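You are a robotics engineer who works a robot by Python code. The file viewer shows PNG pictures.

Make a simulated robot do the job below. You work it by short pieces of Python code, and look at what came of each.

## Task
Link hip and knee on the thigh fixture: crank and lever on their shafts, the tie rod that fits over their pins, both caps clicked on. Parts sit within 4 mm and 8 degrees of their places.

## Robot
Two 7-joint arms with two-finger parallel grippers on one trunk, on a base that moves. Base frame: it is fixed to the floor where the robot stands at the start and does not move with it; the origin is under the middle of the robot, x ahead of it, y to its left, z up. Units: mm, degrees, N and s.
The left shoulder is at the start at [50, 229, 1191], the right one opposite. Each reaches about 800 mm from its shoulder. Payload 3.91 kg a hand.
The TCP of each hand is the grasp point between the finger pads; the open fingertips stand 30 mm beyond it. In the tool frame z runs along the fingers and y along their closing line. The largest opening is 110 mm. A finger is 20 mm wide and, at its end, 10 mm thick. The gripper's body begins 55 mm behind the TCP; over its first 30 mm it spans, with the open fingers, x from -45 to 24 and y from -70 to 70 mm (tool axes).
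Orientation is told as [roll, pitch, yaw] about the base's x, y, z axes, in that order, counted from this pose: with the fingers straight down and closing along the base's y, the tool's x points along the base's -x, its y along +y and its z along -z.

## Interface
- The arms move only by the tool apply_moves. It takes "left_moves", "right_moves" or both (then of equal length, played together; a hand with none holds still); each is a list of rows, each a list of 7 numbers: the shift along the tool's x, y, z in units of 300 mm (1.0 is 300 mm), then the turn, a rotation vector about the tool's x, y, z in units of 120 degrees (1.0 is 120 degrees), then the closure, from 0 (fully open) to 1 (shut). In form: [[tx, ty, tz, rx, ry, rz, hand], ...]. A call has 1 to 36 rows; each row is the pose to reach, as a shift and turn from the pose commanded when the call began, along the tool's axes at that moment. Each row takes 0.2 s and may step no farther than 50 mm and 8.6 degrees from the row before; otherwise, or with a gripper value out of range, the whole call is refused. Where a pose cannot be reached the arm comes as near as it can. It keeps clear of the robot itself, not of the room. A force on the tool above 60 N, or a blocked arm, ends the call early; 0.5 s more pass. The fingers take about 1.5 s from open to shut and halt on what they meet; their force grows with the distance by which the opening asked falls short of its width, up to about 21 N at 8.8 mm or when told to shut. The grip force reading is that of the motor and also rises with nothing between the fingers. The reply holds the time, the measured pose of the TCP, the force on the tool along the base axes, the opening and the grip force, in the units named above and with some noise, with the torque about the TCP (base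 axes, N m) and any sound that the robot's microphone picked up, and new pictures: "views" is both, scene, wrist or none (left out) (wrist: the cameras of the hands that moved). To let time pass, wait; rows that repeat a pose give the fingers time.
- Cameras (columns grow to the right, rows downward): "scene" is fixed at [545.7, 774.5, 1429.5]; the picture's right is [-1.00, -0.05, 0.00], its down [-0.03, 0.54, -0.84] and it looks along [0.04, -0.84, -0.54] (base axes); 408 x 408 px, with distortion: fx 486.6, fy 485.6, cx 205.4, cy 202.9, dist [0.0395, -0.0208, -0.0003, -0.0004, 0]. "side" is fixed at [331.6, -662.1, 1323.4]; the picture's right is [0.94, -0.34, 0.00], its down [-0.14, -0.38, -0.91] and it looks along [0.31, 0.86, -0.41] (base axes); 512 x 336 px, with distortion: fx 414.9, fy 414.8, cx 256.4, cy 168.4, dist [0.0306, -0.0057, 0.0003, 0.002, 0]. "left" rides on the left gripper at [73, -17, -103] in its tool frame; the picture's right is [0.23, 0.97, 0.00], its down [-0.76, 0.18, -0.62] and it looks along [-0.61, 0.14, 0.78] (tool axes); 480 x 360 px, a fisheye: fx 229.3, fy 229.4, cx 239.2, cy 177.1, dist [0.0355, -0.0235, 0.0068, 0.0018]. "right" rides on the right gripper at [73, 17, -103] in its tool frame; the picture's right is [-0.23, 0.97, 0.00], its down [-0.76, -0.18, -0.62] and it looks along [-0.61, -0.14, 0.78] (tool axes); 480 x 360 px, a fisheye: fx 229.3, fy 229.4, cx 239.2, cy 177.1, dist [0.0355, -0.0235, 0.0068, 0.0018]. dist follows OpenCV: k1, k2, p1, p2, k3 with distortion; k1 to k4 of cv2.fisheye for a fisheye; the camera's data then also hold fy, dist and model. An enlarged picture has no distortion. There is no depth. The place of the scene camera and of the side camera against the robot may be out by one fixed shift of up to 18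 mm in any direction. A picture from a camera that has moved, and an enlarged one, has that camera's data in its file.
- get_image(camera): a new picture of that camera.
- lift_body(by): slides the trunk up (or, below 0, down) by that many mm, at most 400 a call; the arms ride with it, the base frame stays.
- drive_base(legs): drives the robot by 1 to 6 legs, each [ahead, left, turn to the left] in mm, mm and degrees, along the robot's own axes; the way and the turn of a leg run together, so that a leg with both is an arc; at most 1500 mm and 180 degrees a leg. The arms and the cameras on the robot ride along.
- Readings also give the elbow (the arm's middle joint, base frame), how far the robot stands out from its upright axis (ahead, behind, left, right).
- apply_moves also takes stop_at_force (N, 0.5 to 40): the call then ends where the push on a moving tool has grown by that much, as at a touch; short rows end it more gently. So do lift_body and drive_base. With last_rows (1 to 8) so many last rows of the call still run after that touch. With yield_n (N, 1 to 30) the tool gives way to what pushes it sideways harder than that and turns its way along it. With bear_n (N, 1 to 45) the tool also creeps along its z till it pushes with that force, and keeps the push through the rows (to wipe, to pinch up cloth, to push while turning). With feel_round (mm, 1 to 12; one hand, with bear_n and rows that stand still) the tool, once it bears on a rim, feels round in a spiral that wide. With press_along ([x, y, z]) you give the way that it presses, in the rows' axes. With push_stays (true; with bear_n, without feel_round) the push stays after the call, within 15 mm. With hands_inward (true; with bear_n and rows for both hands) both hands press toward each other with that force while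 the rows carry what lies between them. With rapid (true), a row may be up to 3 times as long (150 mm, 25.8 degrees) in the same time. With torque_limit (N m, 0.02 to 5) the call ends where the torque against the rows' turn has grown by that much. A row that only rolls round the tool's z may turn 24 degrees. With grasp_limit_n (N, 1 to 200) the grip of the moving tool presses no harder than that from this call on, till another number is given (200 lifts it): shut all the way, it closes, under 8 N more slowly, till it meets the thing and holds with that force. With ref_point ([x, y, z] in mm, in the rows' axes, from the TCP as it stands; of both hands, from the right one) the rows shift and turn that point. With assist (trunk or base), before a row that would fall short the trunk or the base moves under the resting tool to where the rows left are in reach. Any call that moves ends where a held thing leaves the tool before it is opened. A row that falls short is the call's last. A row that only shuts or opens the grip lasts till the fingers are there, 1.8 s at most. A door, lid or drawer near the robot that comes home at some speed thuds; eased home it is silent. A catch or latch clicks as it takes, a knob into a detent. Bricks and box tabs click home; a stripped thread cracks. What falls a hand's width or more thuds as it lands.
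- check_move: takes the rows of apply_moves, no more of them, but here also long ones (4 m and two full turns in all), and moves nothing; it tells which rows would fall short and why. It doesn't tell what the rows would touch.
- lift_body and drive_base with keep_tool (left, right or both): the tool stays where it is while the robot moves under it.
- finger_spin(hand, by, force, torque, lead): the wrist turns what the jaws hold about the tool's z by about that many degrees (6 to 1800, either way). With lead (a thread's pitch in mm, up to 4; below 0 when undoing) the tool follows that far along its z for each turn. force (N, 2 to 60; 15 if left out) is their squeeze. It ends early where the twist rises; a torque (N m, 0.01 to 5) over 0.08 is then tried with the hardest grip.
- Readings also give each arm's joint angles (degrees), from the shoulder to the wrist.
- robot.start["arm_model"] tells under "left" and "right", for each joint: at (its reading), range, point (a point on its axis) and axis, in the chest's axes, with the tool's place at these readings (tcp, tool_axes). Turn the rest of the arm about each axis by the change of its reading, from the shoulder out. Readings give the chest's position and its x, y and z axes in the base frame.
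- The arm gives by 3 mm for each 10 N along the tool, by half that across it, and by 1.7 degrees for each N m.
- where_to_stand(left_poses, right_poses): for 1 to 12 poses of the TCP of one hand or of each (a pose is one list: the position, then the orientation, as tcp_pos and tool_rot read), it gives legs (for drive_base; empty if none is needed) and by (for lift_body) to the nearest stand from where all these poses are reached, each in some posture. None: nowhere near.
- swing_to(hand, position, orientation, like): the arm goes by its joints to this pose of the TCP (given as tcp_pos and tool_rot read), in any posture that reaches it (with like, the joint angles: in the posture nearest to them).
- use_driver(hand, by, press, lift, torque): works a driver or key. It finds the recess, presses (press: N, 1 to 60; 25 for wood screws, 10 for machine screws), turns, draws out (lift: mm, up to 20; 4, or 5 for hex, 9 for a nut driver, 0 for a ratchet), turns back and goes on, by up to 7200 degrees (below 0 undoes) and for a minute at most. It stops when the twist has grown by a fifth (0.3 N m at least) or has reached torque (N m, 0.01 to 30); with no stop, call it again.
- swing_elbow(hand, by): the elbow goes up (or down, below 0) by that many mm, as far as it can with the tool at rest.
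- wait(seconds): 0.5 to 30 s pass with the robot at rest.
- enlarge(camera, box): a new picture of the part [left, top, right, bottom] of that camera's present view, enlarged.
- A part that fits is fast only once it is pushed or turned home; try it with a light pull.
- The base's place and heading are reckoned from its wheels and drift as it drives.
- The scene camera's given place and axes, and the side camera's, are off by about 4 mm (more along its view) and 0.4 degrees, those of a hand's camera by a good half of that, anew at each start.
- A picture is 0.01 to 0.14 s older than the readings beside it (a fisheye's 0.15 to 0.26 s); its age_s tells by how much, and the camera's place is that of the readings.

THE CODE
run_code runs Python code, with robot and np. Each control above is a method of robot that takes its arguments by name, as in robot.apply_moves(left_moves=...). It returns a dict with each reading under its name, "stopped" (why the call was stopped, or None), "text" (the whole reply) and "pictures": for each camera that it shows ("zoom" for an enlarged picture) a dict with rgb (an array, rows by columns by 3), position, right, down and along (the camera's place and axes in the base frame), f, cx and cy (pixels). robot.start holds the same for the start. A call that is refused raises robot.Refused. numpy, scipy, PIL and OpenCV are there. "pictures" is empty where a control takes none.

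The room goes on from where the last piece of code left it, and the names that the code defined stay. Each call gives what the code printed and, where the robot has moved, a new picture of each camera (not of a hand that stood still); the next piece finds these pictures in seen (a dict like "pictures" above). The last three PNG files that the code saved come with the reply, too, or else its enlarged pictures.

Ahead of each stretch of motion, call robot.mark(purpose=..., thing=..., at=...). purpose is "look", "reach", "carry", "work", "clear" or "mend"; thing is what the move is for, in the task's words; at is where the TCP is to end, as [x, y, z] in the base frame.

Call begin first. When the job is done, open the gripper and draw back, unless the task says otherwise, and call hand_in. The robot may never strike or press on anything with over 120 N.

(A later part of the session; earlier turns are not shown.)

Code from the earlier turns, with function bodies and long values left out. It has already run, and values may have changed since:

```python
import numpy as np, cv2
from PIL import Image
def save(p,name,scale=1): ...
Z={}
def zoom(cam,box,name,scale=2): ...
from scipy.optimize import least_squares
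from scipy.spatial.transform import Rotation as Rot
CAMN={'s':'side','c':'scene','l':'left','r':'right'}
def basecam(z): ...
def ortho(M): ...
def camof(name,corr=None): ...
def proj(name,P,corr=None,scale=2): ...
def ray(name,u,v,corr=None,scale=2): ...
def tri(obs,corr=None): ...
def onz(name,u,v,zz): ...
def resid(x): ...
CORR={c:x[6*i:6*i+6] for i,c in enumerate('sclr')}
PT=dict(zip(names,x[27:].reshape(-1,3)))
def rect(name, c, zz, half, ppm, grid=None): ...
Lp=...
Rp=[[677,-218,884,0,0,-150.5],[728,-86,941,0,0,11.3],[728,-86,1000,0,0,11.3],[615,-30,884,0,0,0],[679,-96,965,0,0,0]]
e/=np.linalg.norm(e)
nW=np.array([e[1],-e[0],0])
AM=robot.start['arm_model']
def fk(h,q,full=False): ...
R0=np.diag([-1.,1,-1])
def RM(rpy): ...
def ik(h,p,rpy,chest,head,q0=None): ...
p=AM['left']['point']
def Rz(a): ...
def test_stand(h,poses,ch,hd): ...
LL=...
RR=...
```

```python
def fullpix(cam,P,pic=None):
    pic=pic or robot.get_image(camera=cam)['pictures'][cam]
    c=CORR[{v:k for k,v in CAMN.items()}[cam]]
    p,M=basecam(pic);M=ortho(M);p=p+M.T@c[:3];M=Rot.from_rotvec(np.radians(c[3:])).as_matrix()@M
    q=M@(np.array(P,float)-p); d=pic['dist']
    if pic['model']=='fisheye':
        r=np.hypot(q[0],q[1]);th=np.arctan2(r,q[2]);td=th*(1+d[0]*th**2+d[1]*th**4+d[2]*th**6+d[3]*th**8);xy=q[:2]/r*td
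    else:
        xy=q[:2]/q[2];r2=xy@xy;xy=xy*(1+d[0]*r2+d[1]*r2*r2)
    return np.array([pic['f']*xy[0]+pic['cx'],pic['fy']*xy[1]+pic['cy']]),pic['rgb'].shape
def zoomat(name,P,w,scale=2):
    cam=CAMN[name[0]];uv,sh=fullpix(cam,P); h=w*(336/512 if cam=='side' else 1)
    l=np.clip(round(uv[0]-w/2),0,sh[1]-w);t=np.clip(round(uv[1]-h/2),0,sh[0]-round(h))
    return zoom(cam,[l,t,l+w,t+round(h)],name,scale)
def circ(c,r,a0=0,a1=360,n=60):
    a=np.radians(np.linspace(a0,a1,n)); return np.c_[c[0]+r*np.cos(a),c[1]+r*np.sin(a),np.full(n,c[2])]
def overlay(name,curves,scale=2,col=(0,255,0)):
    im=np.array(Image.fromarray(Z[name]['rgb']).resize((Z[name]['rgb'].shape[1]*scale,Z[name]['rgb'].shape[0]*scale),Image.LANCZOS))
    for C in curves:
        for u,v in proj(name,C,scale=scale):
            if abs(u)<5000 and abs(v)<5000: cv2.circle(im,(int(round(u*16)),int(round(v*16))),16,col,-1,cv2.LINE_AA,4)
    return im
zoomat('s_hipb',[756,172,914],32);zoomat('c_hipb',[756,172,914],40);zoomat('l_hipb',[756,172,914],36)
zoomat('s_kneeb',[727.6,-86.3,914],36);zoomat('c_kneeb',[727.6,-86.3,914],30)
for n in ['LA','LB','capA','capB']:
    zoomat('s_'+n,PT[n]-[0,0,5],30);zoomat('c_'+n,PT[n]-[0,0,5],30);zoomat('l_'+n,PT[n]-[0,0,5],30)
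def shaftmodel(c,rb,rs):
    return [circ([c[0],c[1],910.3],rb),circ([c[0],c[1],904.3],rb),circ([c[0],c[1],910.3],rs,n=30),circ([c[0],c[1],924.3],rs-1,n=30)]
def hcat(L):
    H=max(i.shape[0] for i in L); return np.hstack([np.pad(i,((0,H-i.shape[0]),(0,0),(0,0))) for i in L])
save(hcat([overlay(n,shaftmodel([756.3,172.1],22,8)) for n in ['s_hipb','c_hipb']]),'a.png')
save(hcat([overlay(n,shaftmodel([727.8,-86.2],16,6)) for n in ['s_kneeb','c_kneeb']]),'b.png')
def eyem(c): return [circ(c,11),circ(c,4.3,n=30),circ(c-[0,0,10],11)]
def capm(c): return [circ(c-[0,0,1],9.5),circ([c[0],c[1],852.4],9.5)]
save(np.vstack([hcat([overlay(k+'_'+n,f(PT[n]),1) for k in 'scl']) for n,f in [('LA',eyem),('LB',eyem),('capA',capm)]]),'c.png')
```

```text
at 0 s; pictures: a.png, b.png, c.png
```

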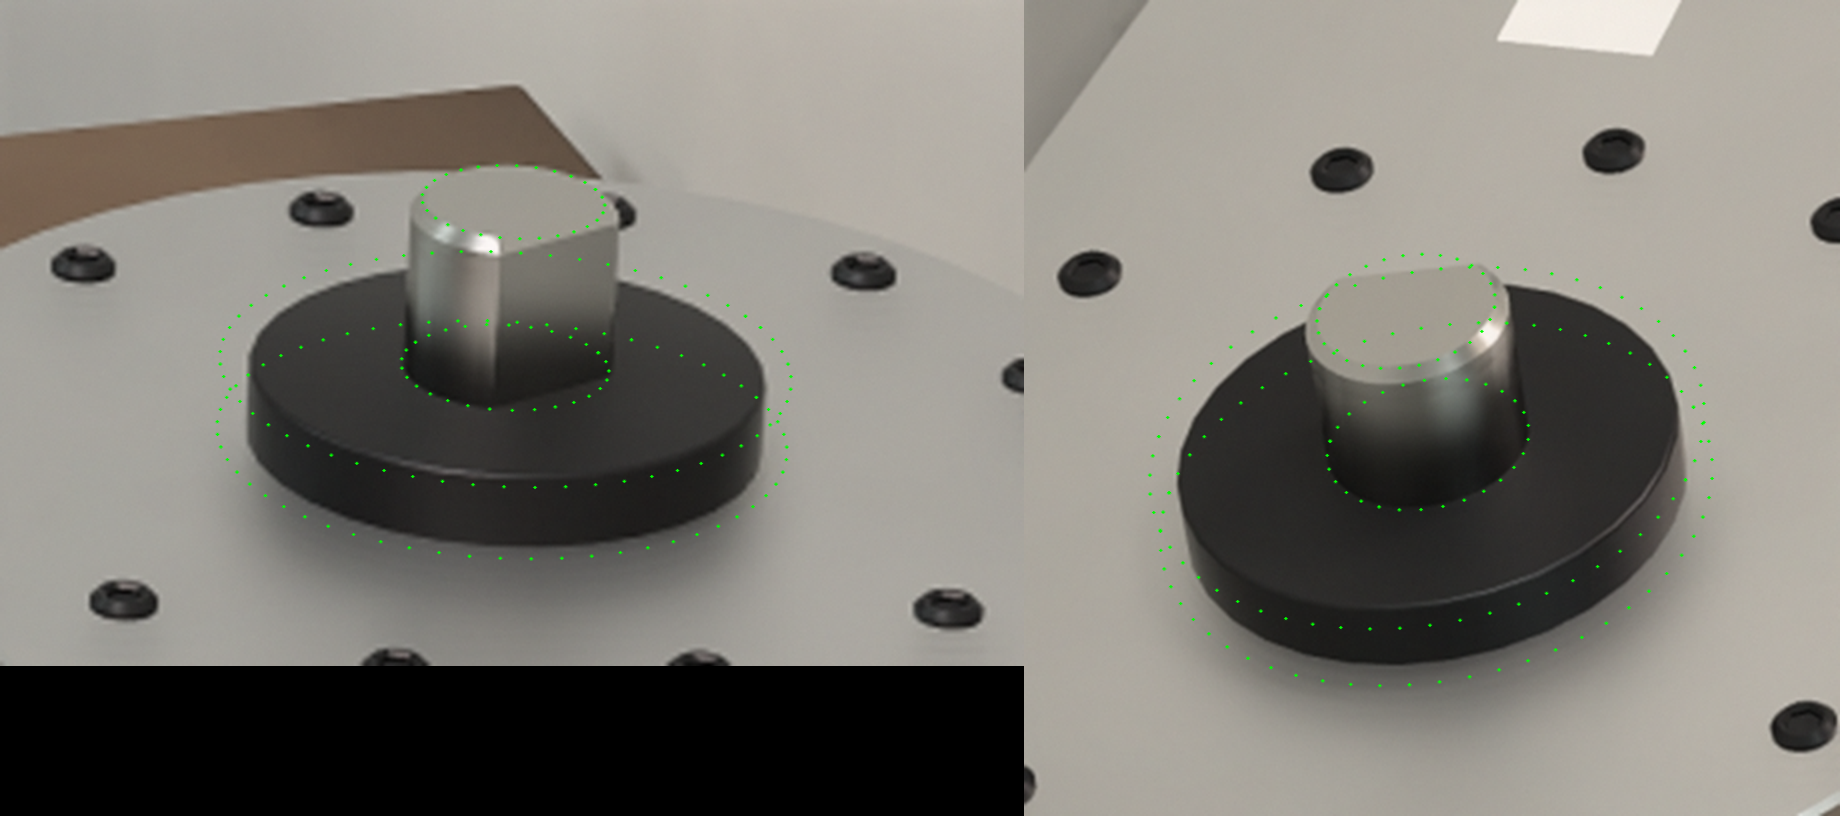

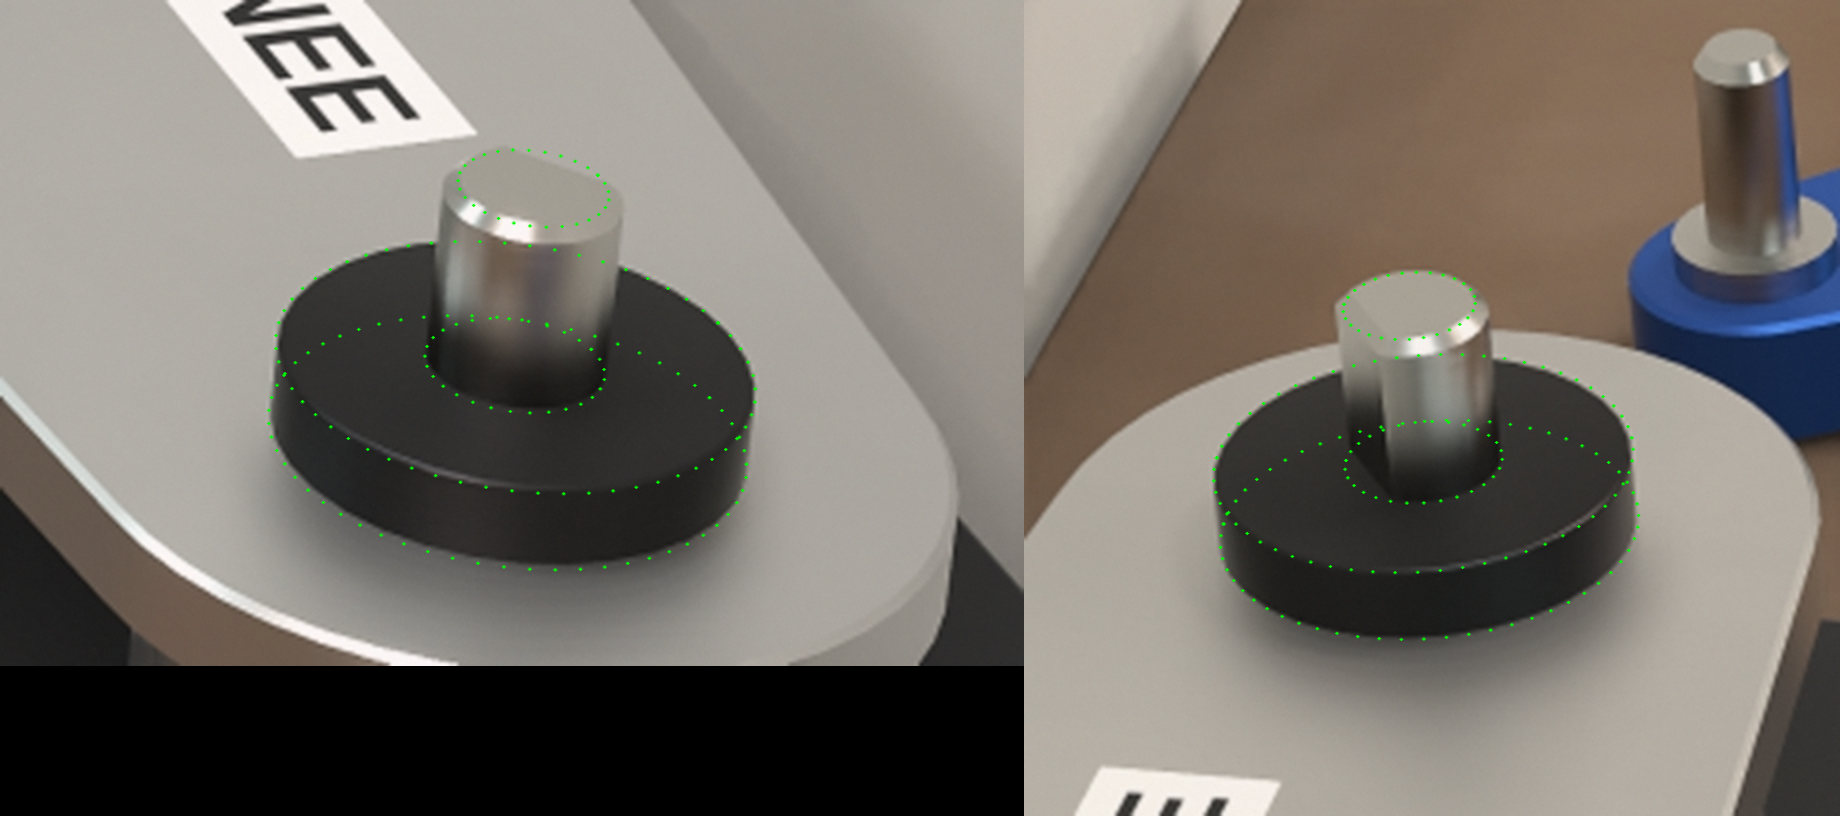

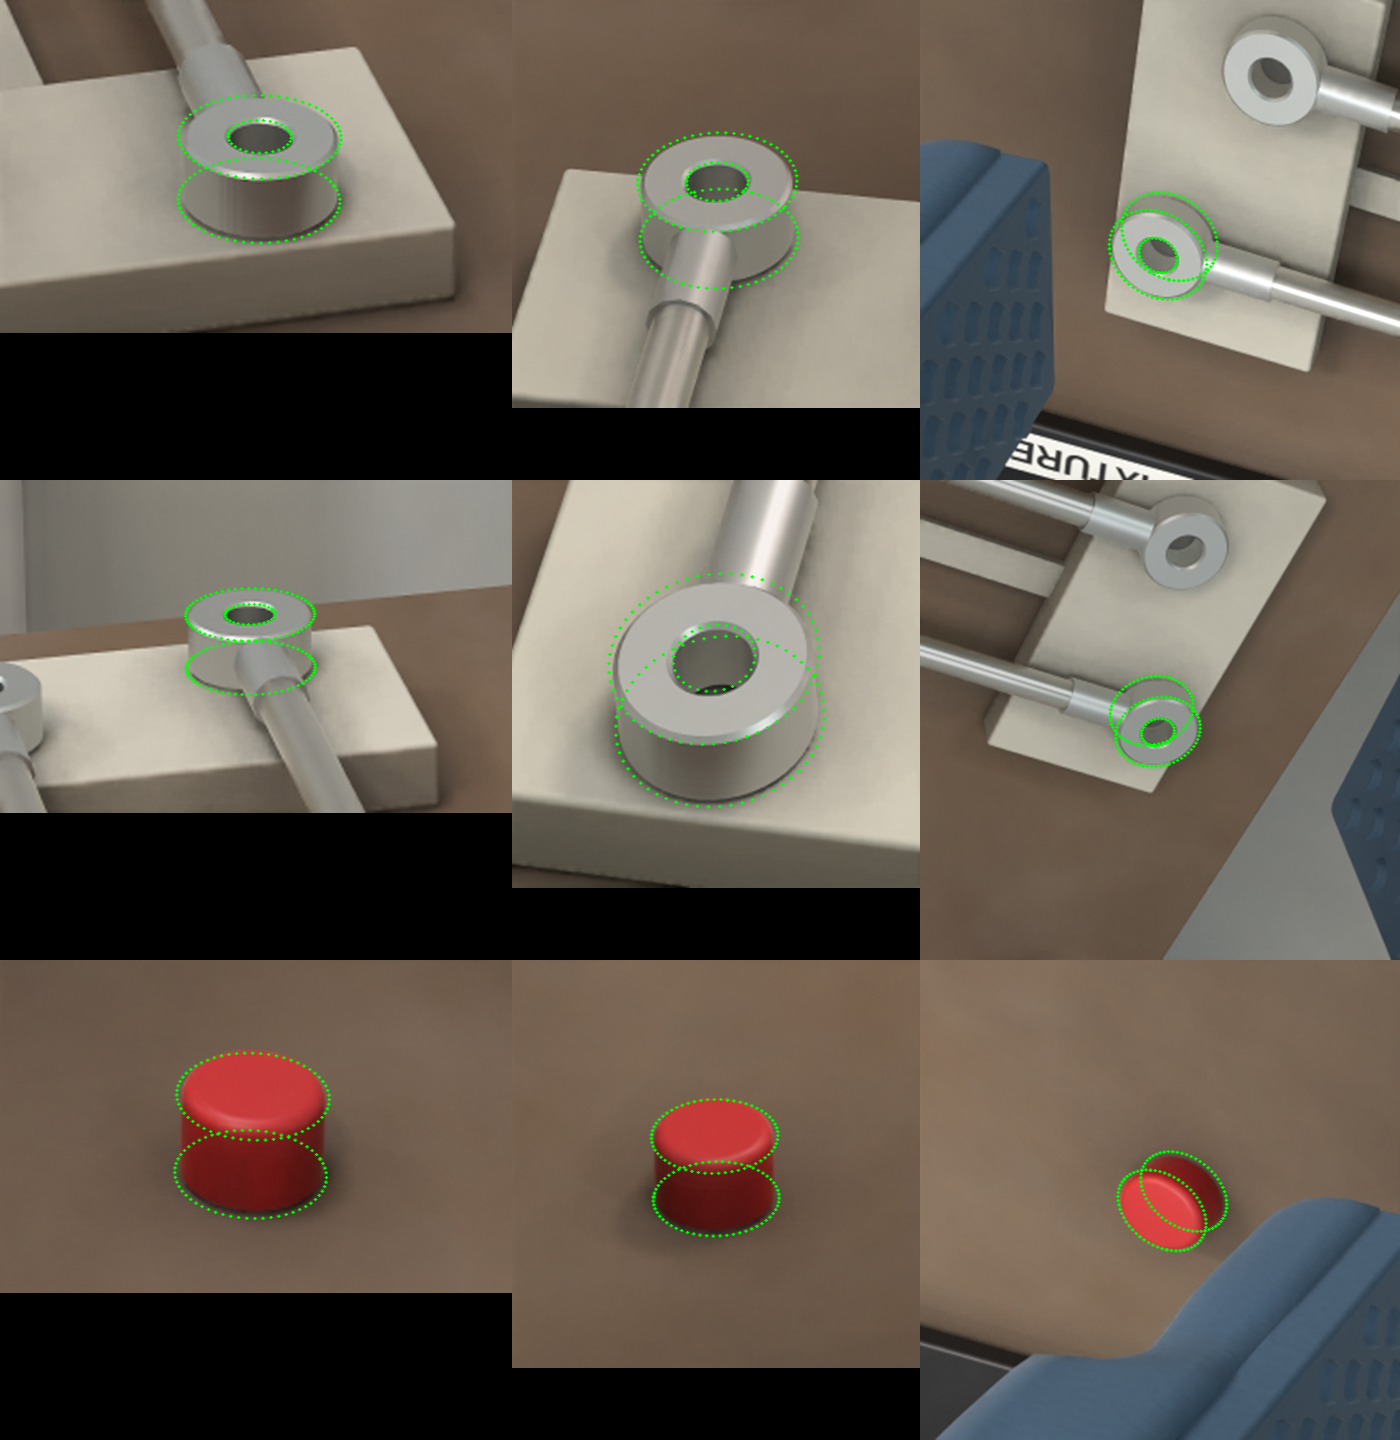

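```python
HIP=np.array([756.35,172.1,924.4]);KNEE=np.array([727.8,-86.2,924.4]);TZ=852.4
robot.mark(purpose='reach',thing='crank',at=[698,90,1162])
r=robot.drive_base(legs=[[185,35,-12]])
print(r['text'])
print({a:(b if a!='rgb' else b.shape) for a,b in r['pictures']['scene'].items()})
```

```text
time: 1.9
left_tcp_pos: [701.1, 86.2, 1161.3]
left_tool_rot: [0.0, 0.0, -11.8]
left_force: [0.3, 0.5, 0.2]
left_wrist_torque: [0.02, 0.0, 0.02]
left_gripper_width: 110.0
left_gripper_force: 0.0
left_joint angles: [108.1, 36.5, -86.6, 88.2, -75.5, 104.3, -126.0]
left_elbow: [566.6, 341.0, 1274.3]
right_tcp_pos: [472.6, -198.2, 1186.6]
right_tool_rot: [0.0, -0.1, -12.0]
right_force: [0.1, -0.5, 0.5]
right_wrist_torque: [0.01, -0.01, -0.01]
right_gripper_width: 110.0
right_gripper_force: 0.0
right_joint angles: [112.2, 44.5, -75.8, 121.0, -60.1, 106.0, -97.2]
right_elbow: [361.5, -462.0, 1284.9]
trunk travel left (down, up): [-411.0, 92.0]
robot x, y, heading: [192.6, 15.4, -11.8]
stands out: [532.0, 295.0, 461.0, 497.0]
chest position: [193.4, 16.6, 1190.3]
chest axes: [[0.9783, -0.2073, -0.0006], [0.2073, 0.9783, 0.0], [0.0006, -0.0001, 1.0]]
{'position': array([ 545.7,  774.5, 1429.5]), 'right': array([-1.  , -0.05,  0.  ]), 'down': array([-0.03,  0.54, -0.84]), 'along': array([ 0.04, -0.84, -0.54]), 'f': 486.6, 'cx': 205.4, 'cy': 202.9, 'fy': 485.6, 'dist': array([ 0.04, -0.02, -0.  , -0.  ,  0.  ]), 'model': 'radial', 'age_s': 0.066, 'rgb': (408, 408, 3)}
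at 2 s; pictures: scene, right, left, side
```

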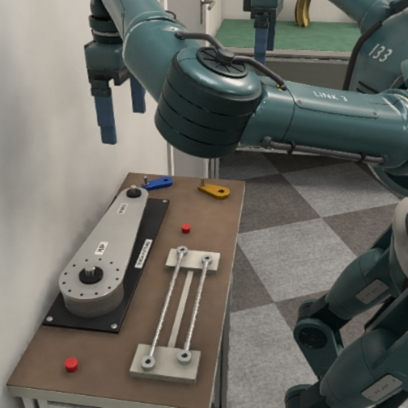

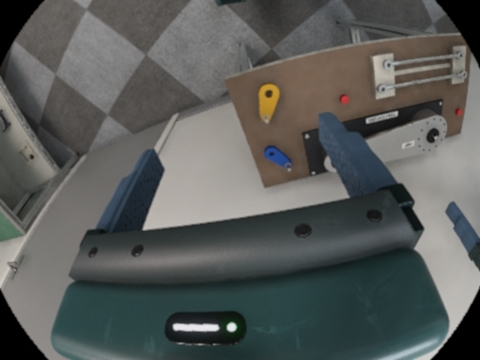

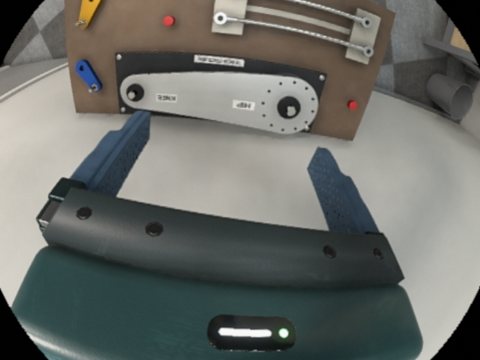

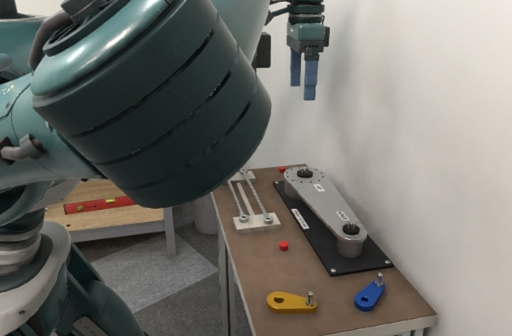

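```python
st1=r
def pose(r,h): return np.array(r[h+'_tcp_pos'],float),RM(r[h+'_tool_rot'])
def fingers(p,R,w):
    C=[]
    for sg in (1,-1):
        pts=np.array([[10,w/2,0],[10,w/2,30],[-10,w/2,30],[-10,w/2,0],[-10,w/2,30],[-10,w/2+10,30],[10,w/2+10,30],[10,w/2,30]])*[1,sg,1]
        for a,b in zip(pts[:-1],pts[1:]):
            C.append(p+np.linspace(a,b,int(np.linalg.norm(a-b)/2)+1)@R.T)
    return C
p,R=pose(st1,'left')
zoomat('s_f1',p+[0,0,-15],80);zoomat('c_f1',p+[0,0,-15],80)
save(hcat([overlay(n,fingers(p,R,110)) for n in ['s_f1','c_f1']]),'a.png')
zoom('left',[60,0,240,180],'l_A1');zoom('left',[210,0,400,190],'l_B1')
allp=np.array(list(PT.values()))
save(hcat([overlay(n,[allp]+fingers(p,R,110)) for n in ['l_A1','l_B1']]),'b.png')
zoom('right',[215,55,365,205],'r_A1');zoom('right',[350,30,480,170],'r_B1')
p,R=pose(st1,'right')
save(hcat([overlay(n,[allp]+fingers(p,R,110)) for n in ['r_A1','r_B1']]),'c.png')
import os
for f in ['a.png','b.png','c.png']: Image.open(f).load() or None; Image.open(f).save('_'+f)
```

```text
at 2 s; pictures: _a.png, _b.png, _c.png
```

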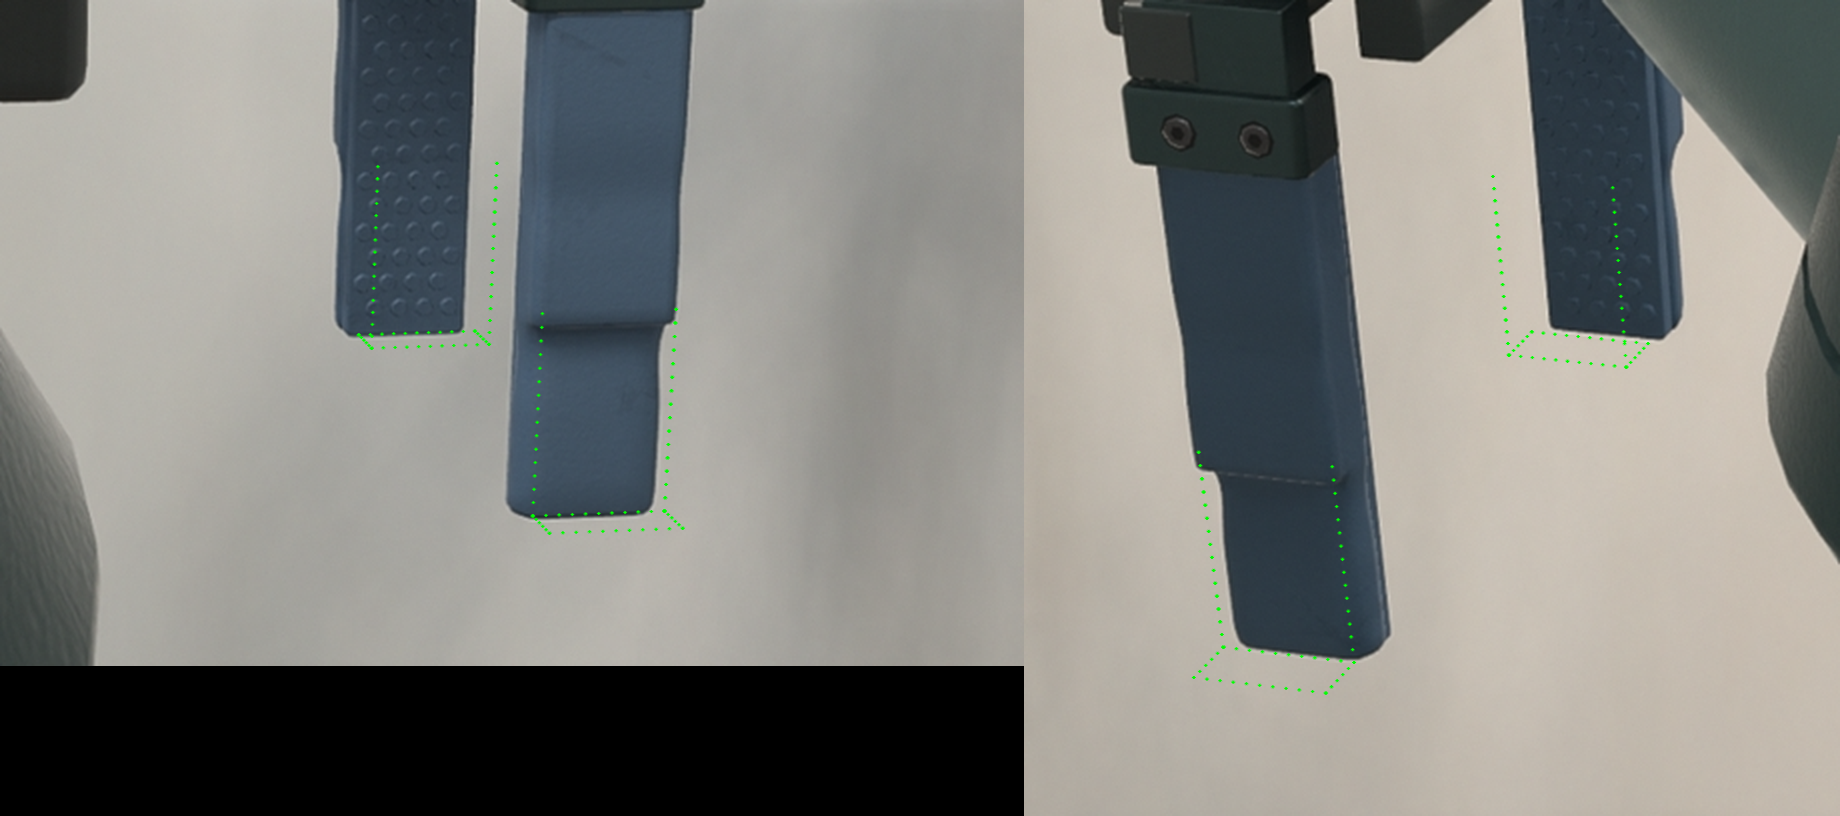

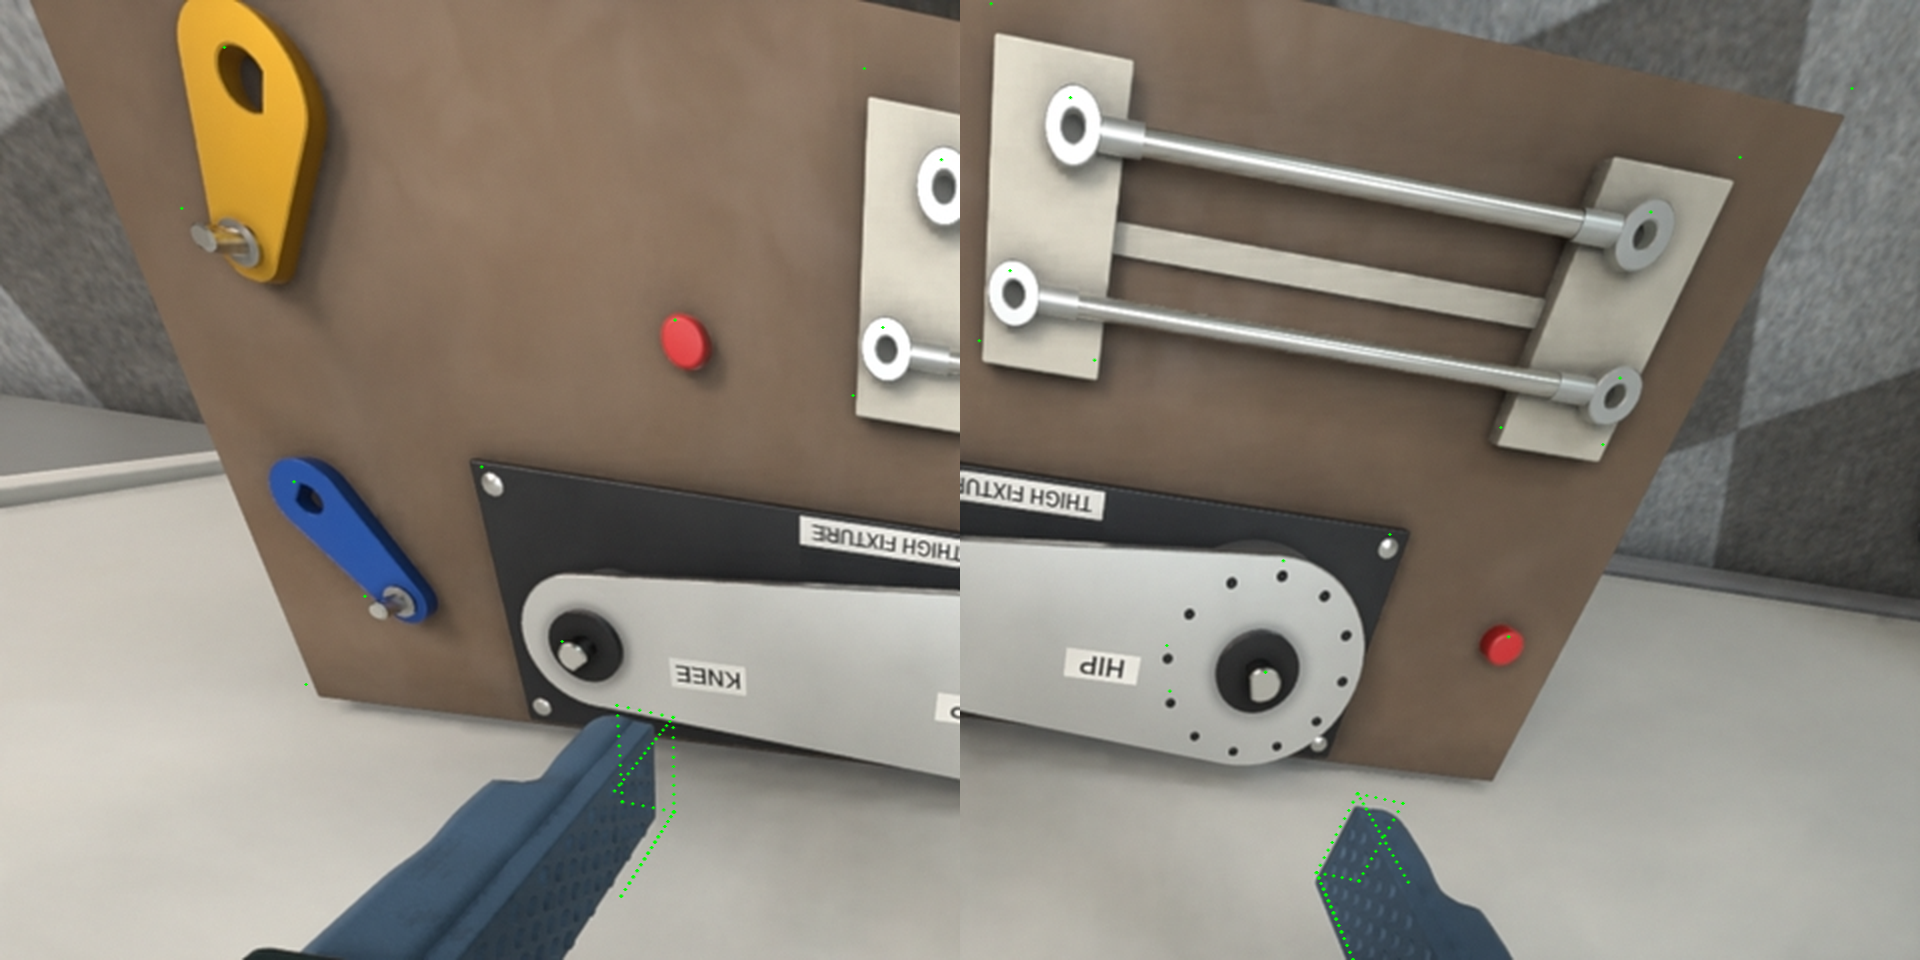

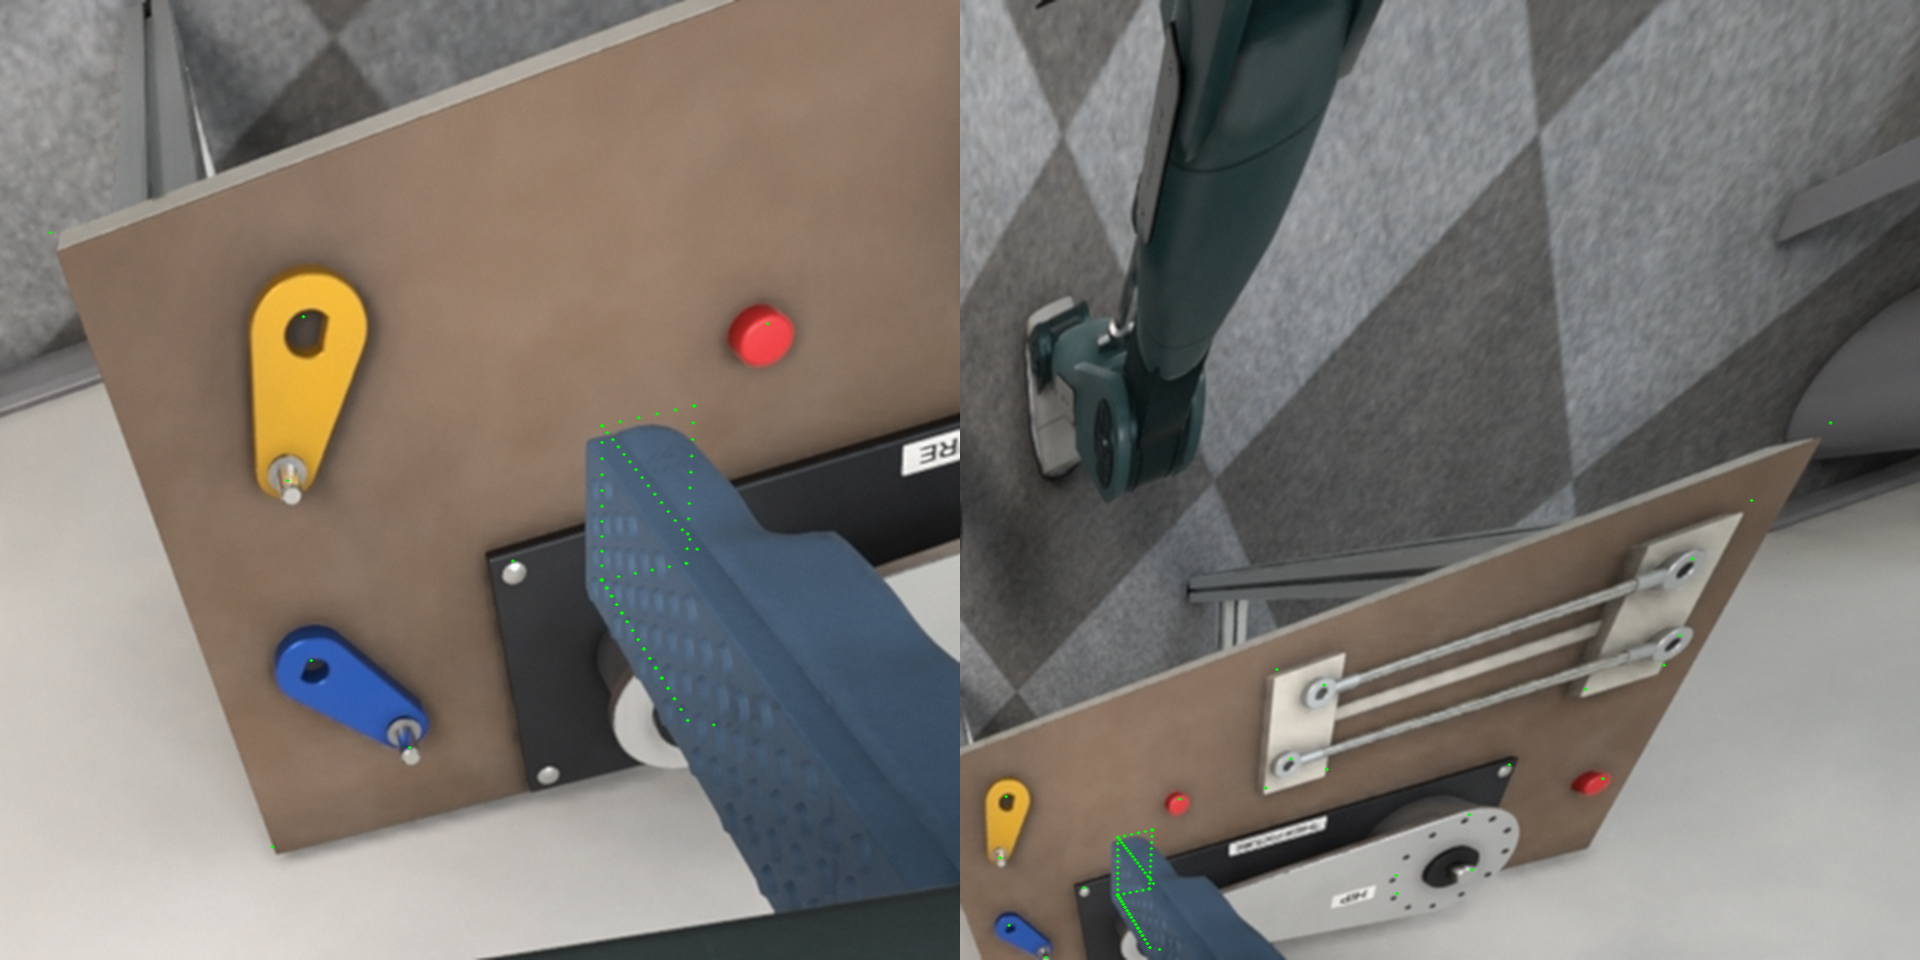

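```python
for i in range(3):
    g=robot.get_image(camera='left'); print(g.keys(),g['text'],g['pictures']['left']['position'],g['pictures']['left']['along']*100)
for st,nm,h in [(robot.start,'l_yel','left'),(robot.start,'r_yel','right'),(st1,'l_A1','left'),(st1,'r_A1','right')]:
    p,R=pose(st,h); c,M=basecam(Z[nm]); print(h,R.T@(c-p),(M@R*100).ravel())
def zq(cam,box,name):
    z=robot.enlarge(camera=cam,box=[int(b) for b in box])['pictures']['zoom']; Z[name]=z; return z
zq('left',[120,100,165,145],'l_fa1');zq('left',[298,138,343,183],'l_fb1');zq('right',[130,140,175,185],'r_fa1');zq('right',[305,102,350,147],'r_fb1')
save(hcat([overlay(n,[]) for n in ['l_fa1','l_fb1']]),'a.png')
save(hcat([overlay(n,[]) for n in ['r_fa1','r_fb1']]),'b.png')
zq('scene',[225,0,305,80],'c_fr1');zq('right',[365,35,475,155],'r_C1')
p,R=pose(st1,'right')
save(hcat([overlay('c_fr1',fingers(p,R,110)),overlay('r_C1',[])]),'c.png')
```

```text
dict_keys(['stopped', 'text', 'taken', 'pictures']) taken [ 627.5   84.7 1265.1] [ 62.21   1.33 -78.27]
dict_keys(['stopped', 'text', 'taken', 'pictures']) taken [ 627.5   84.7 1265.1] [ 62.21   1.33 -78.27]
dict_keys(['stopped', 'text', 'taken', 'pictures']) taken [ 627.5   84.7 1265.1] [ 62.21   1.33 -78.27]
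left [  74.3  -16.7 -103. ] [ 22.73  97.38   0.3  -76.14  17.96 -62.3  -60.72  13.93  78.22]
right [  74.6   18.1 -103.2] [-22.85  97.36  -0.01 -76.14 -17.87 -62.31 -60.67 -14.23  78.21]
left [  71.74  -16.52 -103.8 ] [ 22.56  97.43   0.02 -76.26  17.67 -62.23 -60.62  14.02  78.27]
right [  72.73   16.91 -102.53] [-22.74  97.38   0.1  -76.31 -17.77 -62.14 -60.49 -14.21  78.35]
at 2 s; pictures: a.png, b.png, c.png
```

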